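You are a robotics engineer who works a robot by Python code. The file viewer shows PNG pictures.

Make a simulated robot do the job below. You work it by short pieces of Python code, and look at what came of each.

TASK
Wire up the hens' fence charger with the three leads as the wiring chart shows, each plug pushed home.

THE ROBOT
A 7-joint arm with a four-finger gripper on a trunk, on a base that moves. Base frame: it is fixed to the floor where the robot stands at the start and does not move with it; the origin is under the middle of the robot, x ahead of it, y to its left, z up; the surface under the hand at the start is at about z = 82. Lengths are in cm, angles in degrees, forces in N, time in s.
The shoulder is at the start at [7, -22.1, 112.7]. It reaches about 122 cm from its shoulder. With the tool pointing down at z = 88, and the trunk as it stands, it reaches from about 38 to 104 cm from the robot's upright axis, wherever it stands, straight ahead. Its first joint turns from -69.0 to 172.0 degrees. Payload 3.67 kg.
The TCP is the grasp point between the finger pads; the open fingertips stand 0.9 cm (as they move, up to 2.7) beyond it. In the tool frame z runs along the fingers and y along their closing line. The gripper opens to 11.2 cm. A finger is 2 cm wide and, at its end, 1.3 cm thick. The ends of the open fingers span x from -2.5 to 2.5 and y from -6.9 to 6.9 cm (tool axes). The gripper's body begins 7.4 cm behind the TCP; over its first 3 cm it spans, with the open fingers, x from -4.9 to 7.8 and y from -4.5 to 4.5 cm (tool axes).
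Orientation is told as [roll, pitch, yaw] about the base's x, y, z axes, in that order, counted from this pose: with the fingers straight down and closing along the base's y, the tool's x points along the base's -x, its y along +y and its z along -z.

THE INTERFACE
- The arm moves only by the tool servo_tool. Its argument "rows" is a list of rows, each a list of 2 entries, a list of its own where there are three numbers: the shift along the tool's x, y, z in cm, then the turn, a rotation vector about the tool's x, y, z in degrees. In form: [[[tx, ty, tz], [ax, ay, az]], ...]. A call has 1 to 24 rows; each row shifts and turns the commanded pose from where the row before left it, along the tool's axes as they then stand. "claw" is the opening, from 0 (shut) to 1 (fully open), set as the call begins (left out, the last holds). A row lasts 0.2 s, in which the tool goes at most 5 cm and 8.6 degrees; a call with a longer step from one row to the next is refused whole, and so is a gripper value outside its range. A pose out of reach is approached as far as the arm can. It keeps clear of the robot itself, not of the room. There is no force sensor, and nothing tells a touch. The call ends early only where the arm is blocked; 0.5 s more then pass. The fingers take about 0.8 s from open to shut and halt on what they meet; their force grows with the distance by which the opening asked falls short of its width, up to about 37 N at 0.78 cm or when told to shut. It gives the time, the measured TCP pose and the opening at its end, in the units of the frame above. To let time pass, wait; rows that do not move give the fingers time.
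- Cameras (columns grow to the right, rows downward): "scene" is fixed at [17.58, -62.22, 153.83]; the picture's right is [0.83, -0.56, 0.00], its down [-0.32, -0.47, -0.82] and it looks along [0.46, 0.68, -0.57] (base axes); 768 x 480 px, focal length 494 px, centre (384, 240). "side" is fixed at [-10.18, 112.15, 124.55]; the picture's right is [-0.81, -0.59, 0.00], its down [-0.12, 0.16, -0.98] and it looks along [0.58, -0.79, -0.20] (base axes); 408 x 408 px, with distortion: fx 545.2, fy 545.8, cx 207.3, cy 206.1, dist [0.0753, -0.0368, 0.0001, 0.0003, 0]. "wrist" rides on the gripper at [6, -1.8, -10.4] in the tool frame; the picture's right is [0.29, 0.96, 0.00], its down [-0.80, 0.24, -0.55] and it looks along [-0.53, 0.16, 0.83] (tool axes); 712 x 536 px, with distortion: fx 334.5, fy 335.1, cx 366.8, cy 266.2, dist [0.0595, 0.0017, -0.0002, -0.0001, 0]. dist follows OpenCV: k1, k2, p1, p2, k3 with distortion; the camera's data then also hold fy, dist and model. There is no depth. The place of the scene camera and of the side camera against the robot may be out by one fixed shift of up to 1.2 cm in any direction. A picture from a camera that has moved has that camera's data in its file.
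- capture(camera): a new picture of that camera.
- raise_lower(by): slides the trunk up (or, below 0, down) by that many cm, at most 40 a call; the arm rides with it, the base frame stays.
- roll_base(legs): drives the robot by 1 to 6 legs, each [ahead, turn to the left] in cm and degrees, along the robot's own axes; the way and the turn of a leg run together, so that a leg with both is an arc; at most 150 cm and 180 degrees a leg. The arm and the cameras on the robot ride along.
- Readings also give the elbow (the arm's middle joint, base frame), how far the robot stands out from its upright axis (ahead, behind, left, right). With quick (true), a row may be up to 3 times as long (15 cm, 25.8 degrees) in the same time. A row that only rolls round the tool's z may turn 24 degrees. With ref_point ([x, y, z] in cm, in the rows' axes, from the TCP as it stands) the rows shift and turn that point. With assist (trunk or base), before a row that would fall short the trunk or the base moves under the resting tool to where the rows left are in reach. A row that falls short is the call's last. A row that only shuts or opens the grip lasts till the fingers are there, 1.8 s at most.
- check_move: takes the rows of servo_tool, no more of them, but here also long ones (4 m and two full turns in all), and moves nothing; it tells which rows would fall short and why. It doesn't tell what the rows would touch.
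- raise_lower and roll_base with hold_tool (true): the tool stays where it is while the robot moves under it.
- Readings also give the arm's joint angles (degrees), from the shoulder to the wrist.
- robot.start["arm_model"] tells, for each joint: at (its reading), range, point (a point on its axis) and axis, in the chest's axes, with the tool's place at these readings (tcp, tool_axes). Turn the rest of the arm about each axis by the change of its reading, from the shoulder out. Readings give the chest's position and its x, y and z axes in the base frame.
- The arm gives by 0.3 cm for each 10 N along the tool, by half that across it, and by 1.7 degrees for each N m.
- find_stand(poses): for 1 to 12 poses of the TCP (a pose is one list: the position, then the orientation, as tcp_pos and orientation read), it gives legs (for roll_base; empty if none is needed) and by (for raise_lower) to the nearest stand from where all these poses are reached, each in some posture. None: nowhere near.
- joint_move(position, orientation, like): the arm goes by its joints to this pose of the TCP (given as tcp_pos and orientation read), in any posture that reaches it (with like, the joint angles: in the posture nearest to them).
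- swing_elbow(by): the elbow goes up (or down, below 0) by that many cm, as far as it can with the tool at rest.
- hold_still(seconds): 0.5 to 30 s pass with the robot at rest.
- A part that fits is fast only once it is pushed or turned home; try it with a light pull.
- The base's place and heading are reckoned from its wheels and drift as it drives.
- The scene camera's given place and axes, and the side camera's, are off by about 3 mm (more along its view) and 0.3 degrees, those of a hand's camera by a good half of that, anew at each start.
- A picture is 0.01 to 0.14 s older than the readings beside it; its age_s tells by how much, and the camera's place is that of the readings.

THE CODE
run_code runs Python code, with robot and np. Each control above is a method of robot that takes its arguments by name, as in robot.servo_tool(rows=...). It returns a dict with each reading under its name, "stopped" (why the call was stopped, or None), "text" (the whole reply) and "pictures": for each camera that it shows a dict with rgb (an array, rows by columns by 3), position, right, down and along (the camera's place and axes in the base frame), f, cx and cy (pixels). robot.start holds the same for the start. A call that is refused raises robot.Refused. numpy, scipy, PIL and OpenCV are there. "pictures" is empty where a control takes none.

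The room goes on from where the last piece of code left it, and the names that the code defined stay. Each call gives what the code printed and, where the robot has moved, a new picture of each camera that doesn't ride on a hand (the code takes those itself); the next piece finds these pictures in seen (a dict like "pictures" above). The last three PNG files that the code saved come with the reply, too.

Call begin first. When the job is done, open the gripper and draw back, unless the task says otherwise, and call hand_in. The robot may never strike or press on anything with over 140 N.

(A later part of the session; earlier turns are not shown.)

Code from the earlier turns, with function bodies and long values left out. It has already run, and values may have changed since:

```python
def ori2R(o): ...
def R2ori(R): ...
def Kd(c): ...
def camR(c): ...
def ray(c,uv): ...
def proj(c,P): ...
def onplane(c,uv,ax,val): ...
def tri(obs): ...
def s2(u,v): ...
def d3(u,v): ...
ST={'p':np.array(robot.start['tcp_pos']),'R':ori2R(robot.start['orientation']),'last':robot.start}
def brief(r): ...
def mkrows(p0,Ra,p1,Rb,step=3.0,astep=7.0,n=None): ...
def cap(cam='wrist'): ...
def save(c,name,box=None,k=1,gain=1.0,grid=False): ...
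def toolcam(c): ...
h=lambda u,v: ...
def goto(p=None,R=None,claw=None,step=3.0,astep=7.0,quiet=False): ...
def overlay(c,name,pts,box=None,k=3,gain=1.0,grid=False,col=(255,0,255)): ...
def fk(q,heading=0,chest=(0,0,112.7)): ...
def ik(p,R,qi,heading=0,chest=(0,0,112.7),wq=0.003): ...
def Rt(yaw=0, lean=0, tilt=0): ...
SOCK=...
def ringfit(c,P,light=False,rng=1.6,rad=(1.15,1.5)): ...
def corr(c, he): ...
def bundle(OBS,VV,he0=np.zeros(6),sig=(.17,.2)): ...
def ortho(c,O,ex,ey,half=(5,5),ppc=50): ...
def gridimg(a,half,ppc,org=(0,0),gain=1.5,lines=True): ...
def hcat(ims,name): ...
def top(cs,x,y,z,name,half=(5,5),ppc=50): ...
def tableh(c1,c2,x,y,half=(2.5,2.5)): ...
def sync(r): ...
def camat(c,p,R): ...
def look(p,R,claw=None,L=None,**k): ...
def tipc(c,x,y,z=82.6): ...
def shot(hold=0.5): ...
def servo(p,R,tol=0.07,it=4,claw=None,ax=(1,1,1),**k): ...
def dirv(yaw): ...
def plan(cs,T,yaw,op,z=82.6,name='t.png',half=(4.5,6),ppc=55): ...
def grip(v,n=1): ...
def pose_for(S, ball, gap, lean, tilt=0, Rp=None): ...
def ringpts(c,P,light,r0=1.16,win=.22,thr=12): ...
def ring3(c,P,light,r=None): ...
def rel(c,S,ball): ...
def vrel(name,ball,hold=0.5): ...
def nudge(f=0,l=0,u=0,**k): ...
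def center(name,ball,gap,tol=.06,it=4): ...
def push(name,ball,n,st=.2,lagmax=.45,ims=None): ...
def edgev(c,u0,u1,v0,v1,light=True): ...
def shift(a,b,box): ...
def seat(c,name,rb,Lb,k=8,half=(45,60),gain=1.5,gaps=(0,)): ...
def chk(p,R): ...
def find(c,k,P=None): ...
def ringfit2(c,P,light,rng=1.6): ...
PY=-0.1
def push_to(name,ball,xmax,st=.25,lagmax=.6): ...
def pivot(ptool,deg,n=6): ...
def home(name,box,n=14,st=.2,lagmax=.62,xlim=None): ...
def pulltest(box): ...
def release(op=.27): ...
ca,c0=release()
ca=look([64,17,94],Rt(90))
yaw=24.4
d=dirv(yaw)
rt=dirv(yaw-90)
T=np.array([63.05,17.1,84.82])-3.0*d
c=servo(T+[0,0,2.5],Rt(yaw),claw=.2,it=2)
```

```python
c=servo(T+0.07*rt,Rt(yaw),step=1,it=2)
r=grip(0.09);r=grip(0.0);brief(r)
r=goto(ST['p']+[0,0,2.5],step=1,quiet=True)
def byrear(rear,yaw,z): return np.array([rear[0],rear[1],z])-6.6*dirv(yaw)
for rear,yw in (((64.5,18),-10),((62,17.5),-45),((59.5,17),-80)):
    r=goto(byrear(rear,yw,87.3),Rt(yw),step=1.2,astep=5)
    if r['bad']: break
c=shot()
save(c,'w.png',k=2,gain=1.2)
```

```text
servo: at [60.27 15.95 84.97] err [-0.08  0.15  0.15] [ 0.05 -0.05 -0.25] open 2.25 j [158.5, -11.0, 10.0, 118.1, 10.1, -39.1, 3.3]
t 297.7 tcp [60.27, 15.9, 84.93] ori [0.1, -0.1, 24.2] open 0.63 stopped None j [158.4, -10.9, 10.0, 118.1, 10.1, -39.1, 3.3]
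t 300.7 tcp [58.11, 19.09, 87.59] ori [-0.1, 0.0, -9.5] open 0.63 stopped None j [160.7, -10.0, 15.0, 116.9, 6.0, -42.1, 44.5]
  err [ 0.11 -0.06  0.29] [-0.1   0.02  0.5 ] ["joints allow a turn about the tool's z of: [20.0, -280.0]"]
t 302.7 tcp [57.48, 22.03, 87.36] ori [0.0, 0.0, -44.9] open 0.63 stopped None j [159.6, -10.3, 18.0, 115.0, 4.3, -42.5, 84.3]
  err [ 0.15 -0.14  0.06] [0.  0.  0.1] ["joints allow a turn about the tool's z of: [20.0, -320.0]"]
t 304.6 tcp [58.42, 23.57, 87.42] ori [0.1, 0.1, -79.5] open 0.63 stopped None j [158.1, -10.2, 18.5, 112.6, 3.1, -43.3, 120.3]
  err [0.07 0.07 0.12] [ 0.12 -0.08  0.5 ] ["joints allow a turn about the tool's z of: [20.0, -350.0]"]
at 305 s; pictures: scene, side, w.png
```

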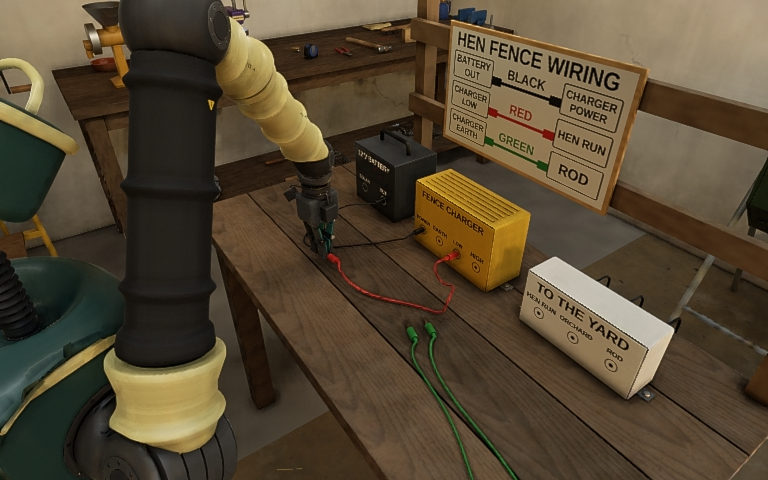

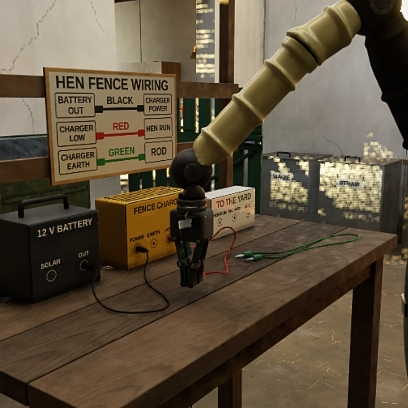

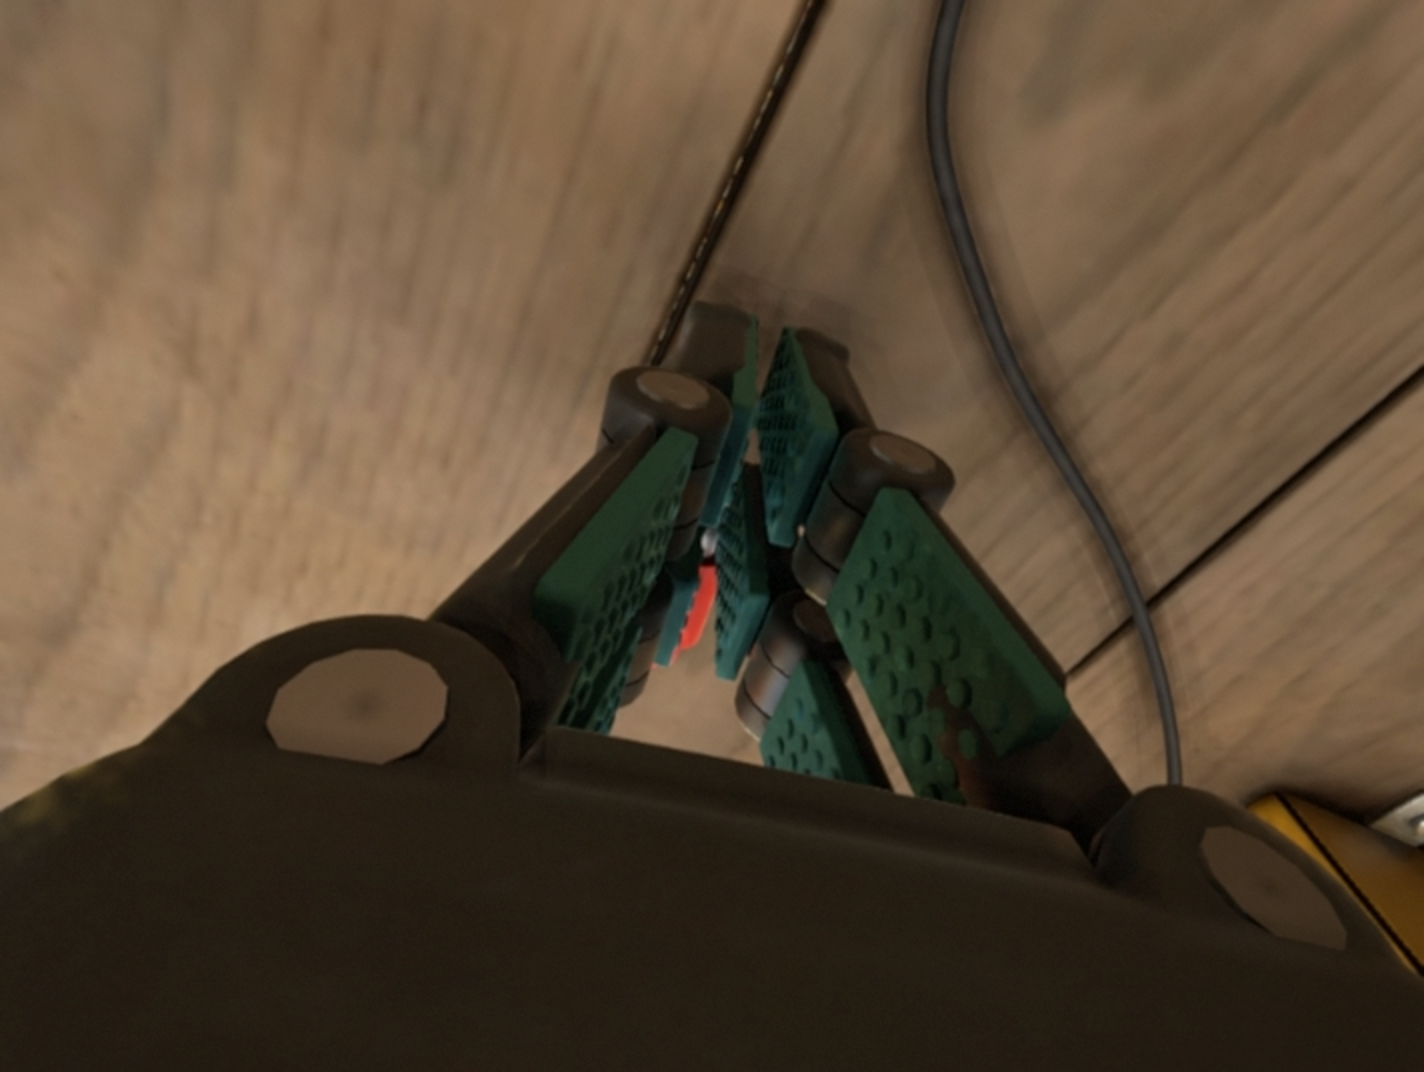

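```python
r=goto(byrear((58.5,16),-92,86.5),Rt(-92),step=1.2,astep=5)
c=servo(byrear((58.5,16),-92,84.95),Rt(-92),step=.8,it=1)
r=grip(0.12);r=grip(0.25);c=shot(1.0)
r=goto(ST['p']+[0,0,8],step=1.5,quiet=True)
r=goto([61,19,95],Rt(0),claw=.8)
ca=look([59,16,91],Rt(88))
top([ca],59,17,82.7,'t.png',half=(9,9),ppc=45)
```

```text
t 306.1 tcp [58.75, 22.56, 86.55] ori [0.0, 0.2, -91.8] open 0.63 stopped None j [157.8, -10.2, 17.5, 113.5, 3.9, -42.1, 131.0]
  err [ 0.02 -0.04  0.05] [ 0.2  -0.01  0.2 ] ["joints allow a turn about the tool's z of: [20.0, -360.0]"]
servo: at [58.79 22.63 84.9 ] err [ 0.06  0.04 -0.05] [-0.12 -0.39 -0.28] open 0.63 j [156.6, -10.9, 17.4, 114.0, 3.6, -40.3, 131.7]
t 315.5 tcp [61.13, 19.0, 95.22] ori [0.0, -0.2, 0.4] open 9.0 stopped None j [154.6, 13.6, 32.6, 110.7, -29.4, -57.1, 64.7]
  err [0.13 0.   0.22] [ 0.  -0.2  0.4] ["joints allow a turn about the tool's z of: [130.0, -270.0]"]
t 318.5 tcp [59.03, 16.14, 91.09] ori [-0.2, 0.0, 88.5] open 9.0 stopped None j [142.7, 29.1, 47.8, 117.4, -51.8, -64.6, -4.3]
  err [0.03 0.14 0.09] [-0.01 -0.2   0.5 ] ["joints allow a turn about the tool's z of: [230.0, -180.0]"]
at 319 s; pictures: scene, side, t.png
```

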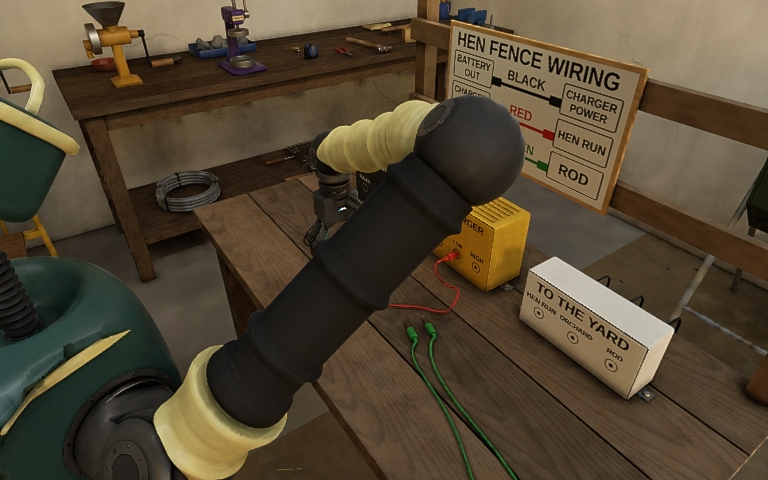

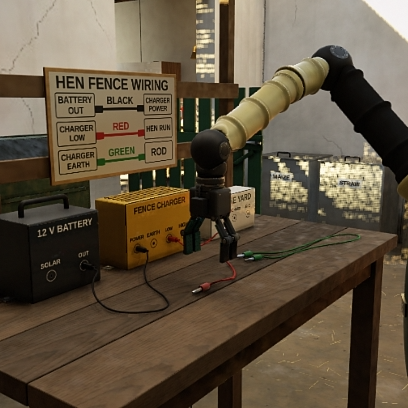

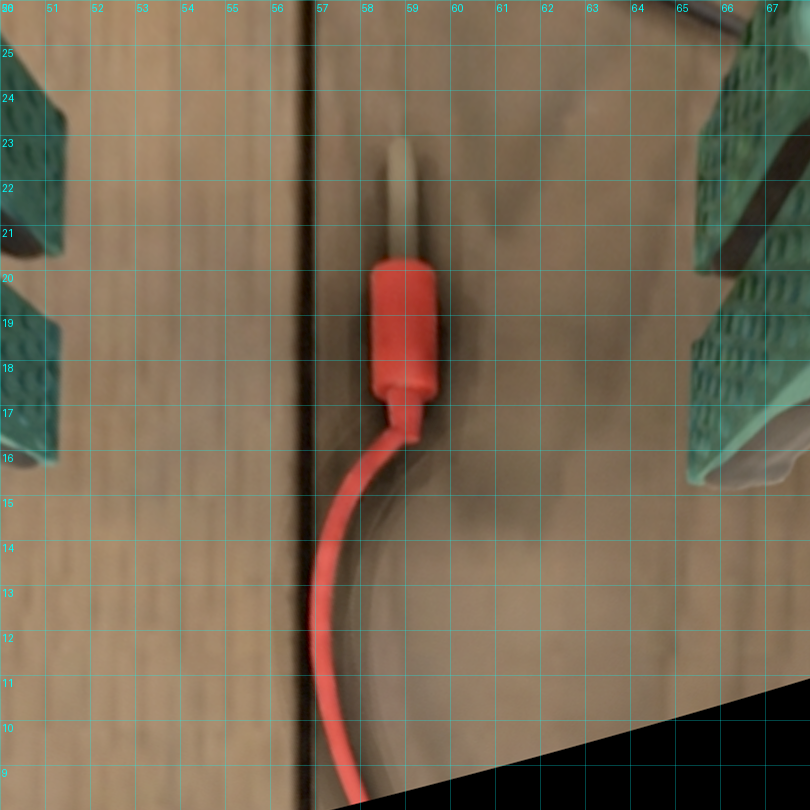

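```python
r=robot.swing_elbow(by=12);brief(r);sync(r)
yaw=91;d=dirv(yaw);rt=dirv(yaw-90)
T=np.array([58.9,22.95,84.82])-6.3*d
c=servo(T-0.3*rt+[0,0,2.5],Rt(yaw),claw=.45,it=1)
c=servo(T-0.3*rt,Rt(yaw),step=1,it=2)
r=goto(ST['p']+0.3*rt,quiet=True)
r=grip(.33);r=grip(.22)
c1=shot(1.0)
plan([c,c1],T,yaw,2.4,z=82.7,half=(5,7.5))
```

```text
t 320.6 tcp [58.91, 16.13, 91.06] ori [-0.3, -0.1, 88.2] open 9.0 stopped None j [159.4, 6.3, 23.0, 117.4, -18.5, -47.1, -33.6]
servo: at [58.71 16.61 87.34] err [ 0.   -0.04  0.02] [ 0.05 -0.13 -0.01] open 4.99 j [156.4, 5.3, 23.1, 118.5, -20.1, -43.1, -34.5]
servo: at [58.56 16.58 84.88] err [-0.15 -0.06  0.06] [ 0.    0.37 -0.03] open 4.99 j [154.5, 4.6, 22.6, 119.2, -20.5, -40.6, -34.2]
at 328 s; pictures: scene, side, t.png
```

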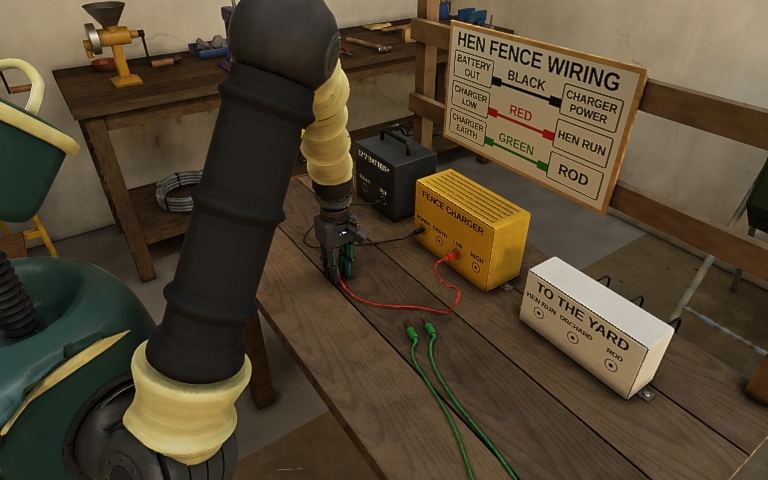

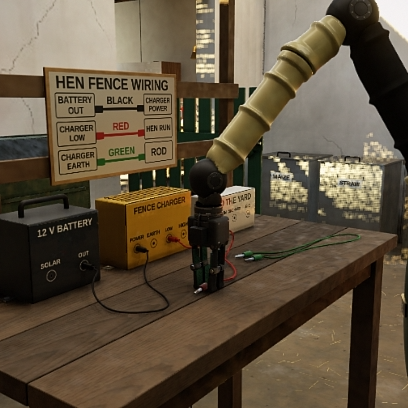

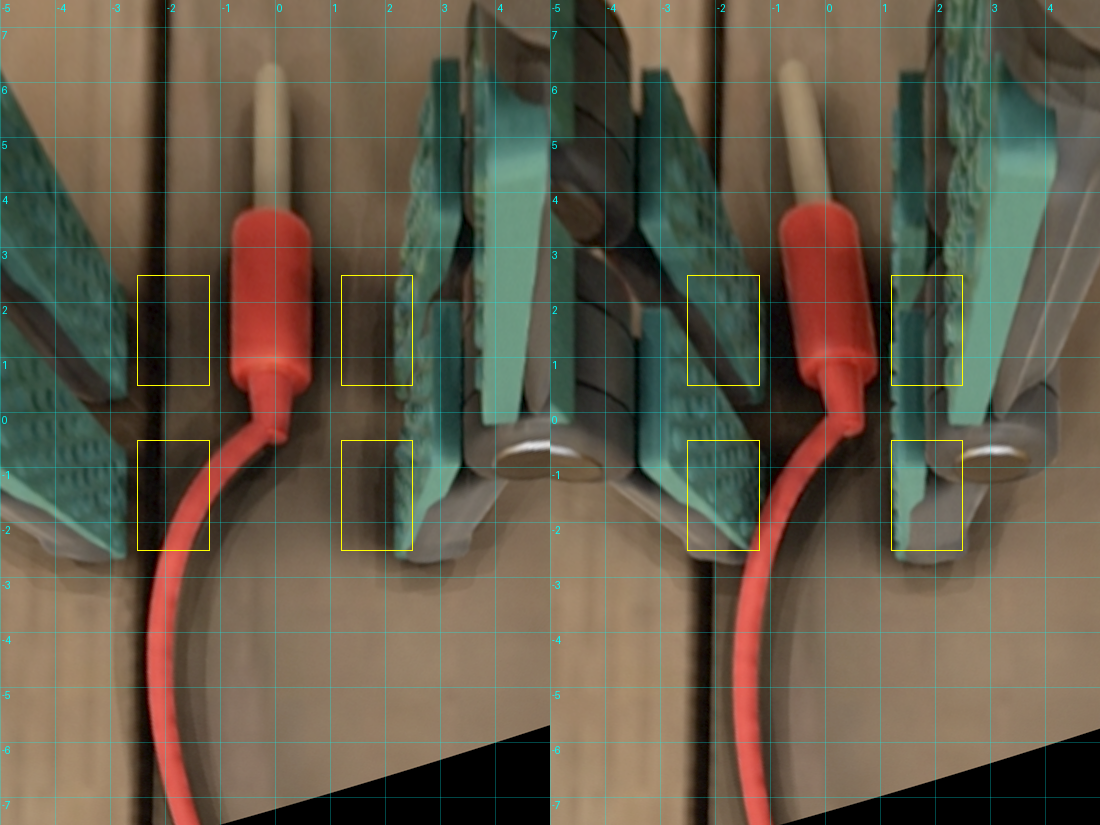

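```python
r=grip(0.16);r=grip(0.11);c1=shot(0.5);r=grip(0.0);brief(r)
ca=shot(0.5);print(ca['tp'])
plan([c1,ca],ca['tp'],yaw,1.4,z=82.71,half=(4,7.5))
```

```text
t 330.0 tcp [58.96, 16.65, 84.69] ori [0.5, -0.1, 91.0] open 1.41 stopped None j [154.2, 4.8, 22.5, 118.9, -20.6, -40.7, -34.4]
[58.96 16.59 84.75]
at 331 s; pictures: scene, side, t.png
```

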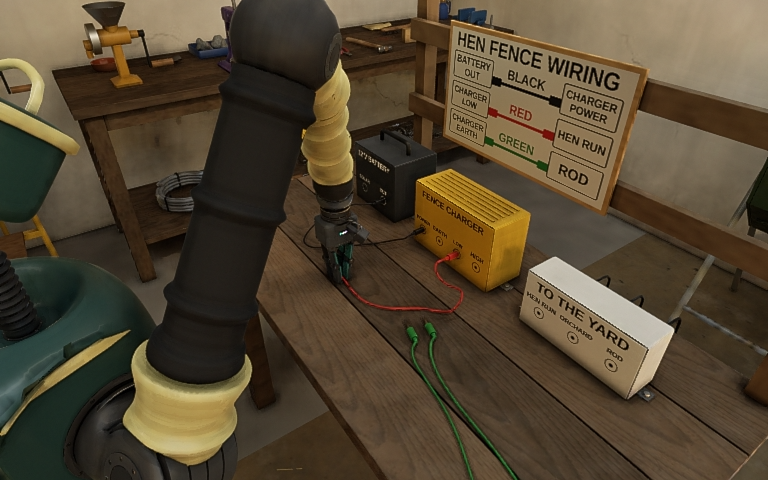

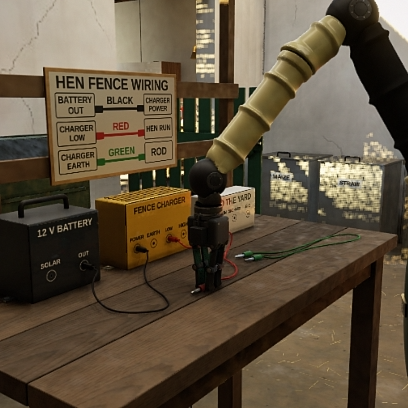

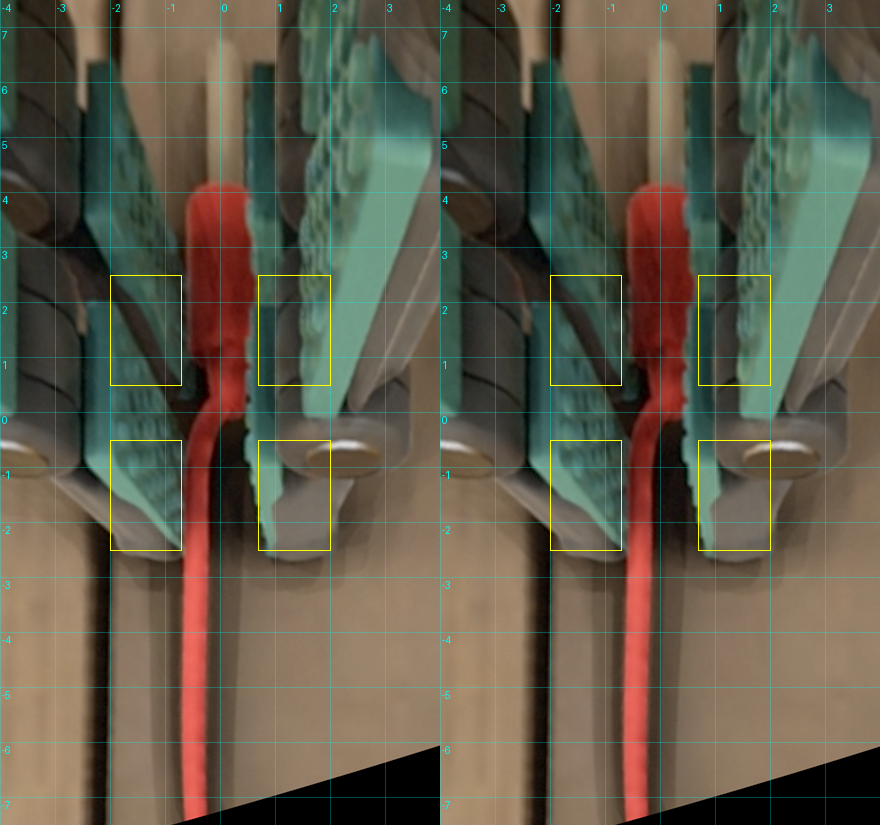

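```python
r=goto(ST['p']+[0,0,3],step=1,quiet=True)
cb=shot();tc=toolcam(cb)
r=goto([61,12,96],Rt(65),step=1.5,astep=6)
r=goto([67,-6,99],Rt(20),step=1.5,astep=6)
r=goto([70,-20,94],Rt(0),step=1.5,astep=6)
SOCK['HEN']=np.array([82.1,-21.1,87.]);SOCK['ROD']=np.array([82.1,-37.1,87.]);SOCK['ORCH']=np.array([82.1,-29.1,87.])
tipT=np.array([-6.4,-0.1,2.04])
pp,R=pose_for(SOCK['HEN'],tipT,2.0,0)
c=servo(pp,R,step=1.5,it=1)
print(find(c,'HEN'))
hcat([save(x,'w.png',(285,220,395,380),6,1.3,20) for x in (cb,c)],'w.png')
save(c,'v0.png',k=2,gain=1.2)
```

```text
t 333.8 tcp [61.37, 11.8, 96.19] ori [0.3, -0.1, 65.1] open 1.41 stopped None j [165.0, 5.5, 16.1, 115.6, -11.6, -51.9, -21.4]
  err [ 0.37 -0.2   0.19] [0.22 0.23 0.1 ] ["joints allow a turn about the tool's z of: [80.0, -190.0]"]
t 336.8 tcp [67.16, -6.16, 98.92] ori [0.2, 0.3, 19.9] open 1.41 stopped None j [169.6, 28.9, 10.8, 115.8, -34.0, -63.2, 25.8]
  err [ 0.16 -0.16 -0.08] [ 0.09  0.35 -0.1 ] ["joints allow a turn about the tool's z of: [140.0, -220.0]"]
t 339.5 tcp [70.0, -20.11, 93.92] ori [0.3, 0.1, 0.2] open 1.41 stopped None j [169.9, 61.6, 17.4, 116.7, -62.2, -82.5, 53.6]
  err [ 0.   -0.11 -0.08] [0.3 0.1 0.2] ["joints allow a turn about the tool's z of: [110.0, -230.0]"]
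servo: at [ 73.74 -20.86  89.07] err [0.04 0.12 0.03] [ 0.23  0.21 -0.2 ] open 1.41 j [155.0, 69.3, 31.0, 113.6, -70.9, -86.5, 55.2]
(array([ 82.06, -21.3 ,  86.97]), 1.15, 35, np.float64(0.004585316048042687))
at 342 s; pictures: scene, side, w.png, v0.png
```

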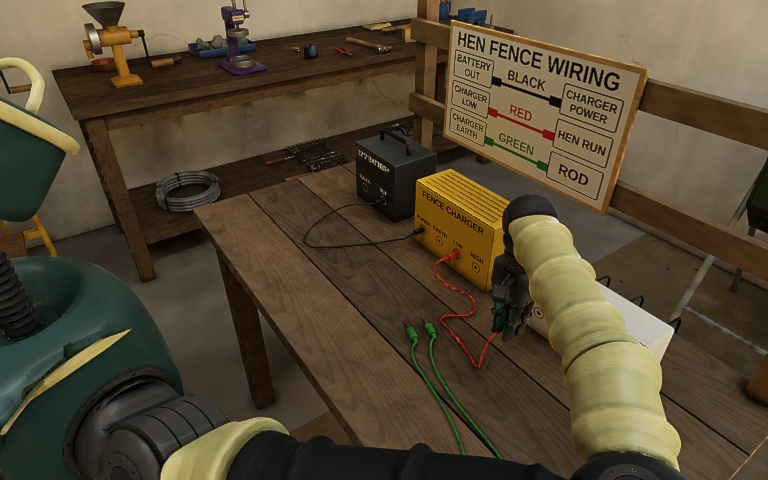

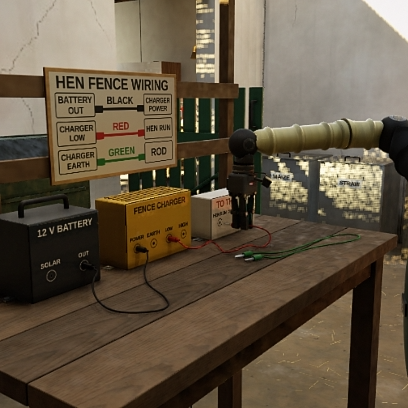

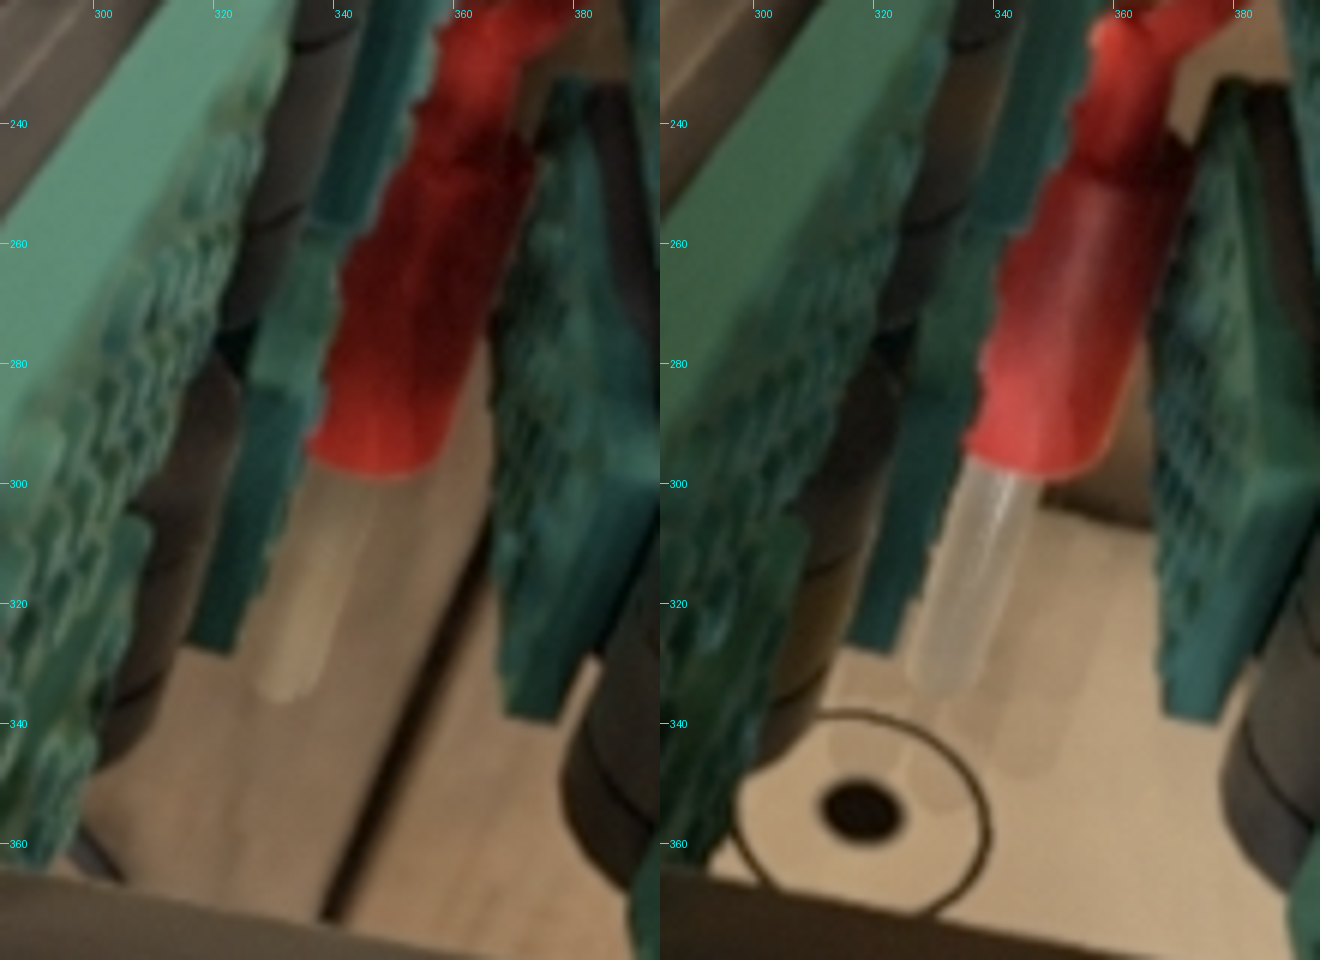

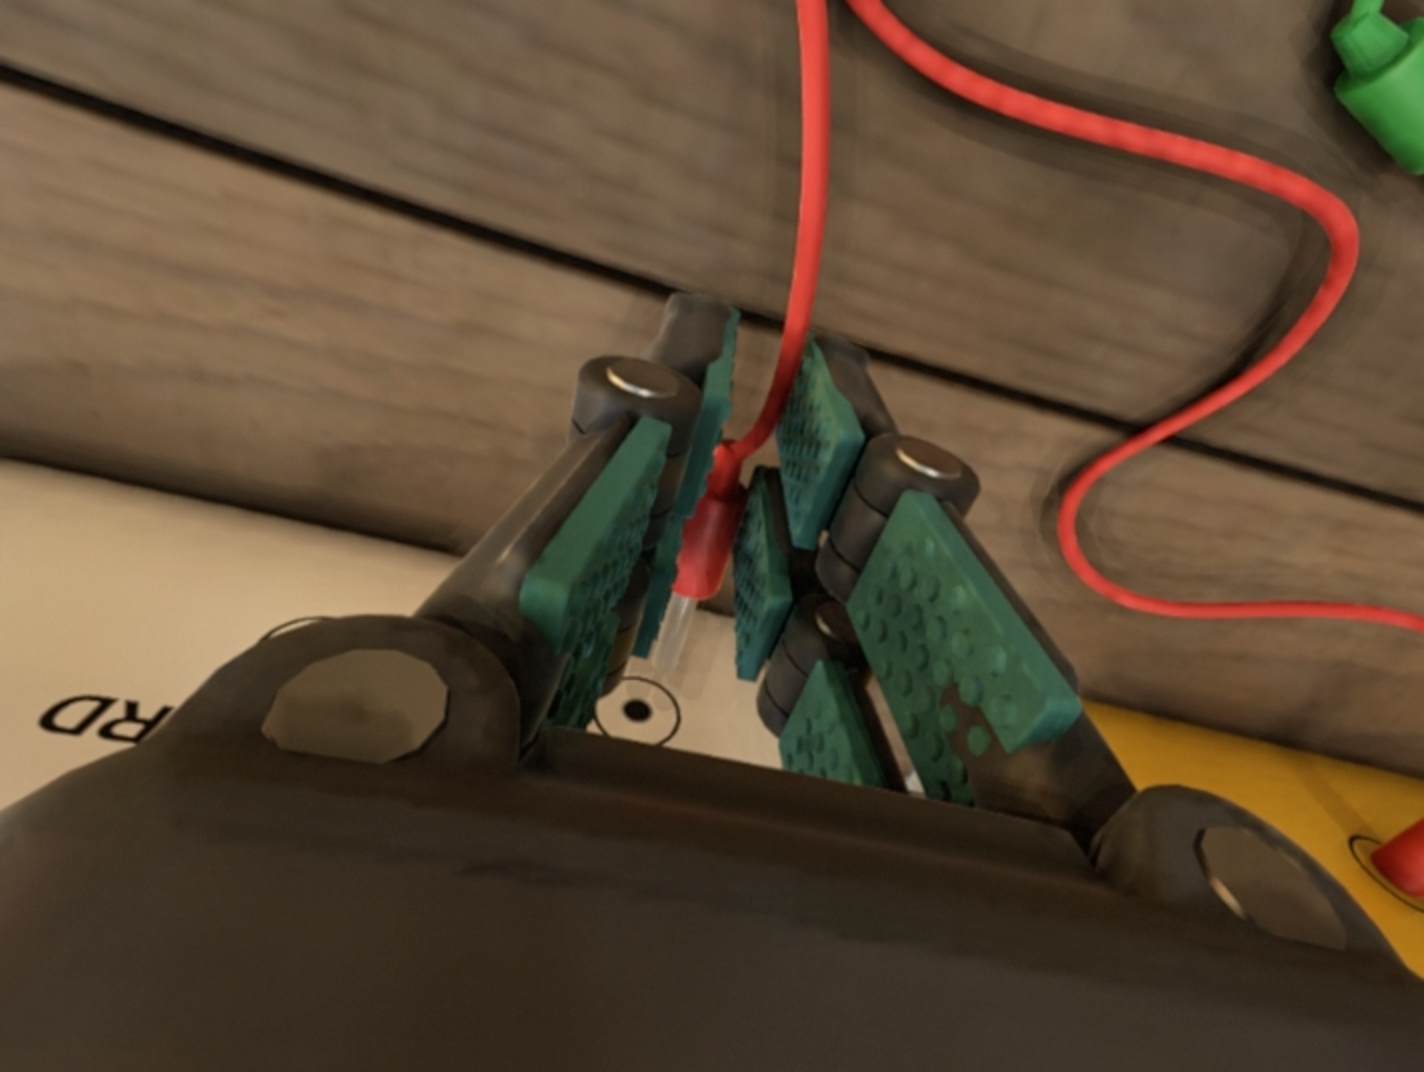

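```python
print(ST['last']['elbow'])
tipT=onplane(toolcam(c),(332,329.8),2,2.04);print(tipT)
SOCK['HEN']=np.array([82.06,-21.3,86.97])
def center(name,ball,gap,tol=.09,it=4):
    for i in range(it):
        c,e=vrel(name,ball)
        if e is None: print('no ring');return c,e
        if abs(e[1])<tol and abs(e[2])<tol and abs(e[0]+gap)<.2: break
        if np.abs(e[1:]).max()>.8: print('far off');break
        g=.85 if i==0 else .55
        if i<it-1: nudge(-gap-e[0],-g*e[1],-g*e[2],step=.7)
    return c,e
c,e=center('HEN',tipT,0.7)
if np.abs(e[1:]).max()<.16:
    nudge(0.15,-.4*e[1],-.4*e[2])
    cs=push_to('HEN',tipT,82.06-5.0,st=.3)
    hcat([save(x,'w.png',(295,210,385,370),4,1.2,20) for x in (c,cs[1],cs[3],cs[-1])],'w.png')
```

```text
[43.14, -58.17, 113.22]
[-6.27 -0.11  2.04]
  rel [-2.06  0.29  0.05] S [ 82.06 -21.29  86.97] 36 0.004 tcp-cmd [ 0.27 -0.14  0.05] open 1.41
  rel [-0.8   0.01  0.1 ] S [ 82.16 -21.25  86.95] 43 0.002 tcp-cmd [ 0.26 -0.11  0.1 ] open 1.41
  rel [-0.67  0.01  0.06] S [ 82.21 -21.33  86.96] 44 0.003 tcp-cmd [ 0.34 -0.18  0.13] open 1.41
tcp [ 75.42 -21.04  89.07] cmd-tcp [-0.05  0.06 -0.16] [-0.4, 0.1, -0.3] rel (array([-0.39,  0.04,  0.06]), 40)
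tcp [ 75.76 -21.09  88.98] cmd-tcp [-0.09  0.11 -0.08] [-0.4, -0.1, -0.3] rel (array([-0.12, -0.01,  0.11]), 41)
tcp [ 76.06 -21.14  89.08] cmd-tcp [-0.09  0.16 -0.17] [-0.5, -0.2, -0.4] rel (array([0.18, 0.01, 0.12]), 42)
tcp [ 76.33 -21.1   89.03] cmd-tcp [-0.06  0.12 -0.12] [-0.5, -0.1, -0.4] rel (array([0.52, 0.  , 0.11]), 40)
tcp [ 76.6  -21.25  89.1 ] cmd-tcp [-0.03  0.27 -0.19] [-0.4, -0.1, -0.1] rel (array([ 0.74, -0.  ,  0.11]), 39)
tcp [ 76.92 -21.19  89.1 ] cmd-tcp [-0.05  0.21 -0.2 ] [-0.5, -0.1, 0.0] rel (array([ 1.04, -0.  ,  0.12]), 36)
tcp [ 77.17 -21.07  89.07] cmd-tcp [-0.16  0.09 -0.17] [-0.5, 0.0, -0.1] rel (array([1.27, 0.  , 0.11]), 33)
at 350 s; pictures: scene, side, w.png
```

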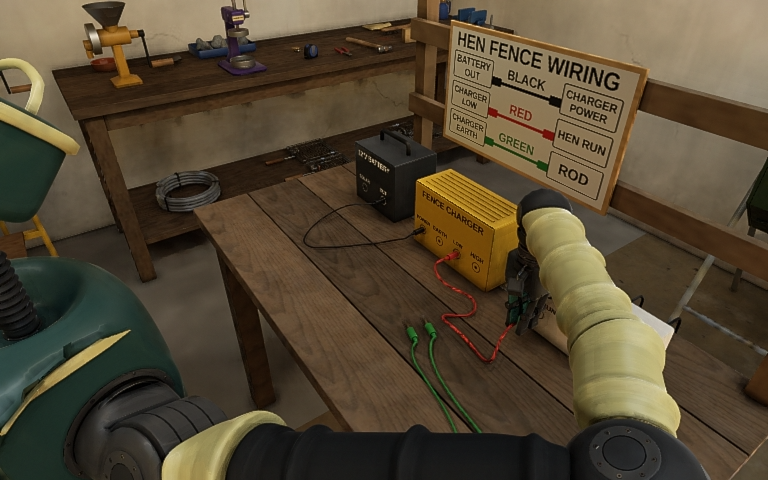

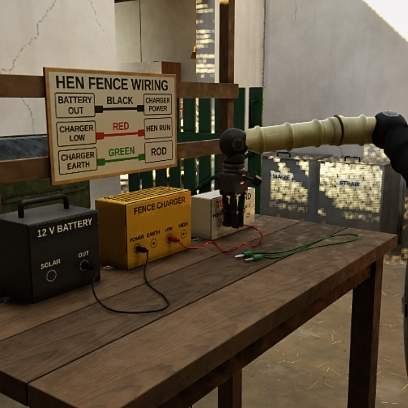

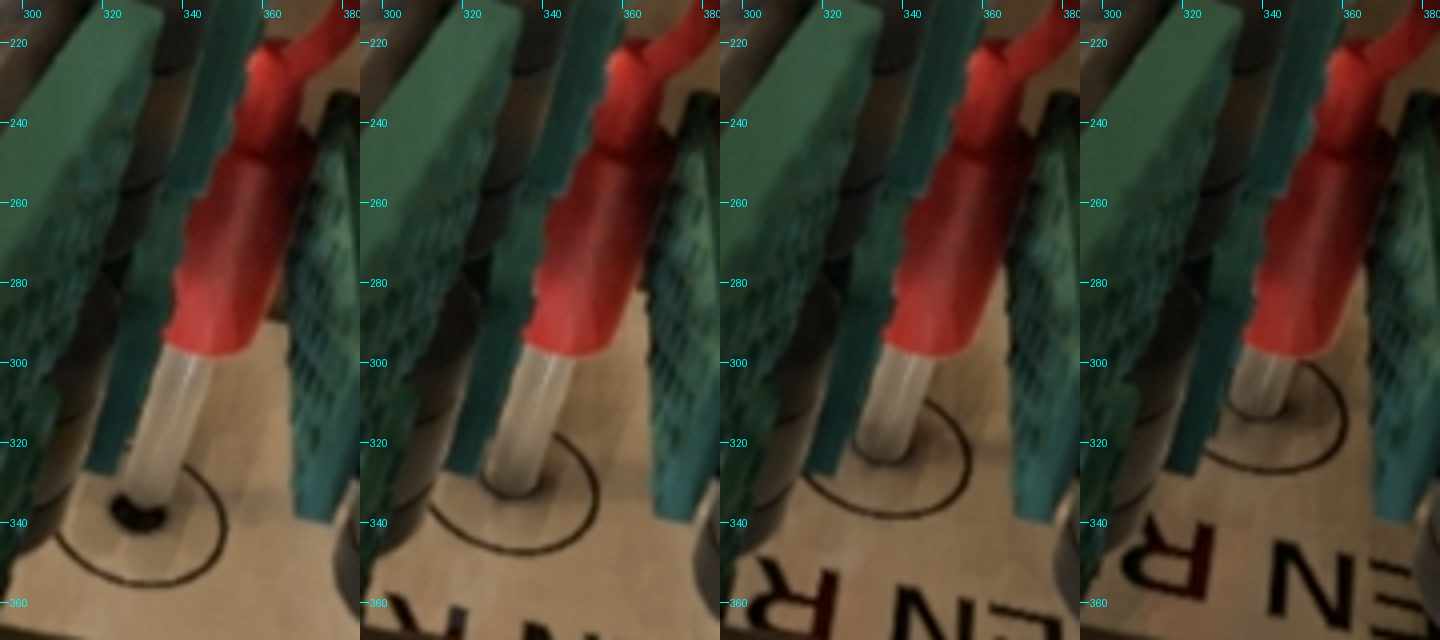

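```python
cs=home('HEN',(335,325,365,358),n=16,st=.22,xlim=78.95)
print(ST['p'][0]-cs[-1]['tp'][0])
hcat([save(x,'w.png',(295,210,385,370),4,1.4,20) for x in (cs[3],cs[-4],cs[-2],cs[-1])],'w.png')
```

```text
tcp [ 77.13 -21.14  89.07] cmd-tcp [ 0.11  0.15 -0.16] [-0.6, 0.0, -0.2] img [ 0.28 -1.68] 0.98
tcp [ 77.28 -21.14  89.08] cmd-tcp [ 0.17  0.16 -0.17] [-0.4, 0.2, -0.1] img [ 0.67 -0.88] 0.98
tcp [ 77.56 -21.22  89.08] cmd-tcp [ 0.11  0.23 -0.17] [-0.3, 0.2, -0.2] img [ 1.68 -4.27] 0.97
tcp [ 77.74 -21.09  89.06] cmd-tcp [ 0.15  0.11 -0.15] [-0.1, 0.4, -0.5] img [ 1.29 -4.13] 0.96
tcp [ 78.13 -21.11  89.08] cmd-tcp [-0.01  0.13 -0.17] [-0.1, 0.3, -0.2] img [ 2.05 -4.69] 0.97
tcp [ 78.38 -21.13  89.15] cmd-tcp [-0.05  0.15 -0.24] [-0.1, 0.3, -0.3] img [ 1.84 -4.29] 0.97
tcp [ 78.51 -21.19  89.14] cmd-tcp [ 0.04  0.2  -0.23] [-0.1, 0.5, -0.2] img [ 0.74 -1.87] 0.98
tcp [ 78.52 -21.19  89.15] cmd-tcp [ 0.25  0.2  -0.24] [-0.1, 0.6, -0.2] img [ 0.09 -0.16] 1.0
tcp [ 78.47 -21.1   89.15] cmd-tcp [ 0.52  0.12 -0.24] [-0.2, 0.8, -0.3] img [-0.19 -0.01] 0.99
tcp [ 78.51 -21.15  89.22] cmd-tcp [ 0.61  0.16 -0.32] [-0.3, 1.0, -0.4] img [-0.12 -0.06] 0.99
tcp [ 78.52 -21.14  89.06] cmd-tcp [ 0.71  0.16 -0.15] [-0.2, 1.2, -0.3] img [ 0.06 -0.09] 1.0
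0.7082004889174129
at 360 s; pictures: scene, side, w.png
```

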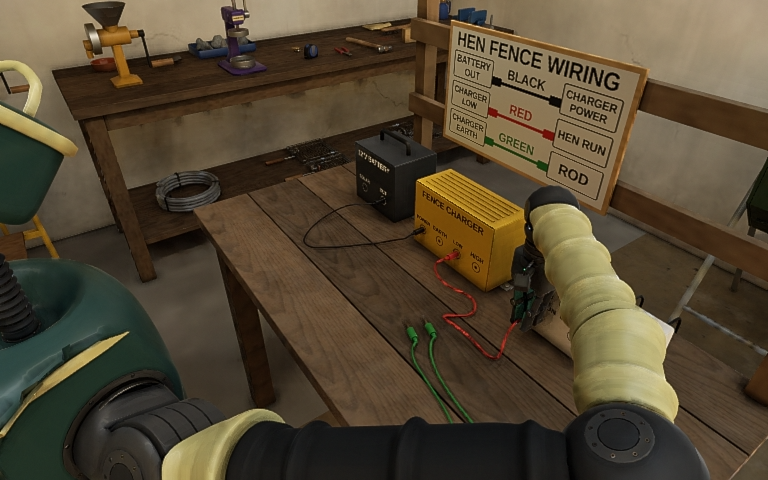

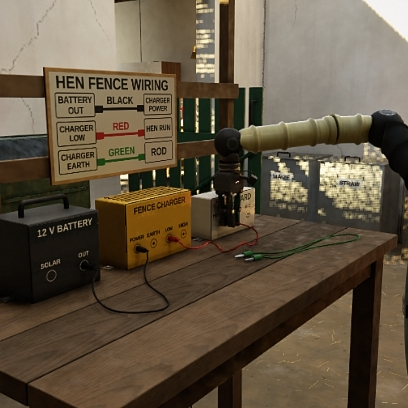

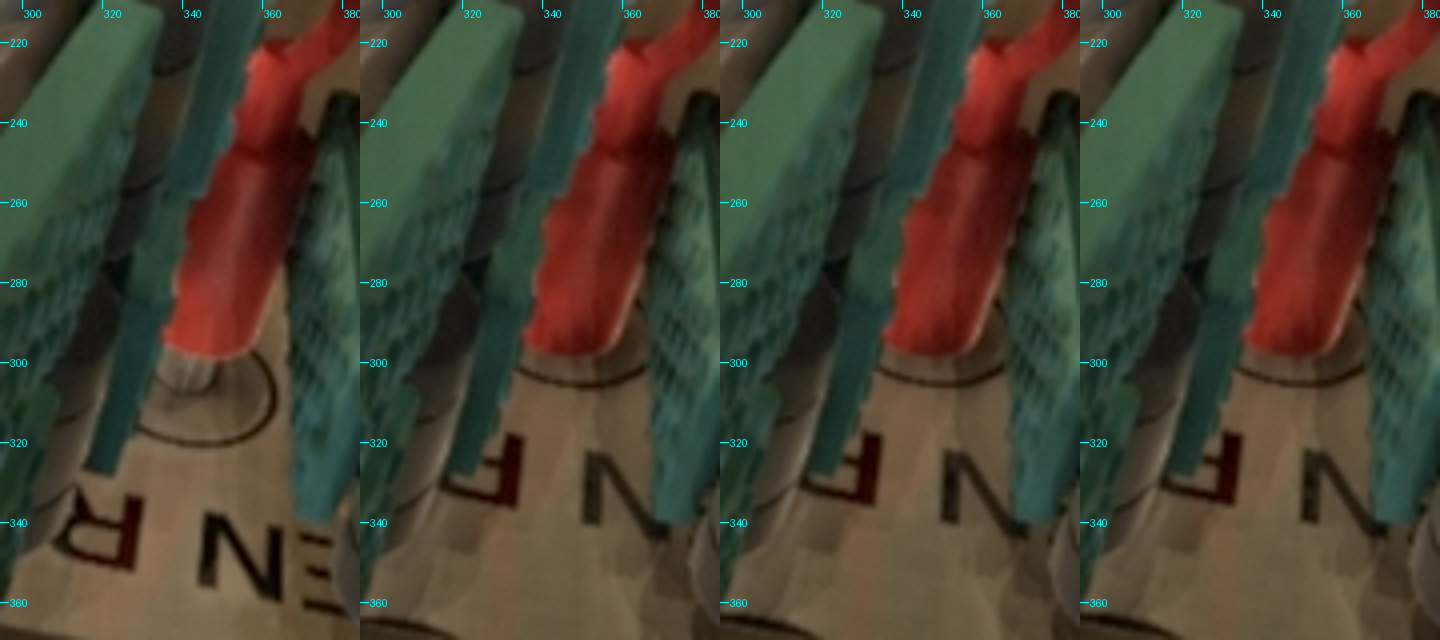

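```python
pulltest((328,318,364,345))
ca,c0=release()
hcat([seat(x,'HEN',.7,2.55) for x in (ca,c0)],'w.png')
r=goto(ST['p']+[-1.5,0,8],step=1.5)
r=robot.swing_elbow(by=20);brief(r);print(r['elbow']);sync(r)
r=goto([66,-14,97],Rt(45),claw=.9)
cg=look([62,-11,91],Rt(73))
top([cg],63,-9,82.7,'t.png',half=(9,9),ppc=45)
```

```text
-0.71 (array([-0.25,  1.03]), 0.99) [ 0.01  0.14 -0.08]
-0.22 (array([-0.22,  1.56]), 0.99) [-0.11  0.21 -0.09]
0.81 (array([0.08, 0.58]), 0.99) [ 0.68  0.16 -0.19]
-0.46 (array([0.08, 0.86]), 1.0) [ 0.18  0.14 -0.17]
HEN (array([ 82.09, -21.36,  86.99]), 1.15, 53, np.float64(0.003144687320371764))
HEN (array([ 82.14, -21.21,  86.9 ]), 1.15, 50, np.float64(0.0027102629419369917))
t 369.2 tcp [75.67, -21.22, 99.49] ori [-0.3, 0.1, -0.2] open 3.03 stopped None j [157.7, 64.7, 35.3, 105.9, -64.7, -93.7, 51.3]
  err [ 0.22 -0.24  0.38] [-0.15  0.22  0.13] ["joints allow a turn about the tool's z of: [130.0, -220.0]"]
t 370.6 tcp [75.82, -21.25, 99.2] ori [-0.2, 0.2, -0.2] open 3.03 stopped None j [169.2, 51.0, 13.0, 105.8, -53.1, -79.9, 42.9]
[38.93, -51.24, 128.13]
t 372.5 tcp [65.87, -13.98, 96.64] ori [-0.1, 0.0, 45.0] open 10.03 stopped None j [157.3, 65.0, 39.7, 120.4, -63.0, -90.5, 20.7]
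  err [-0.13  0.02 -0.36] [-0.07 -0.07 -0.  ] ["joints allow a turn about the tool's z of: [150.0, -190.0]"]
t 373.7 tcp [61.81, -10.77, 90.91] ori [0.0, -0.2, 73.3] open 10.03 stopped None j [151.8, 65.3, 41.8, 127.7, -66.2, -85.2, 0.0]
  err [-0.19  0.23 -0.09] [ 0.19 -0.06  0.3 ] ["joints allow a turn about the tool's z of: [180.0, -170.0]"]
at 374 s; pictures: scene, side, tmp.png, w.png, t.png
```

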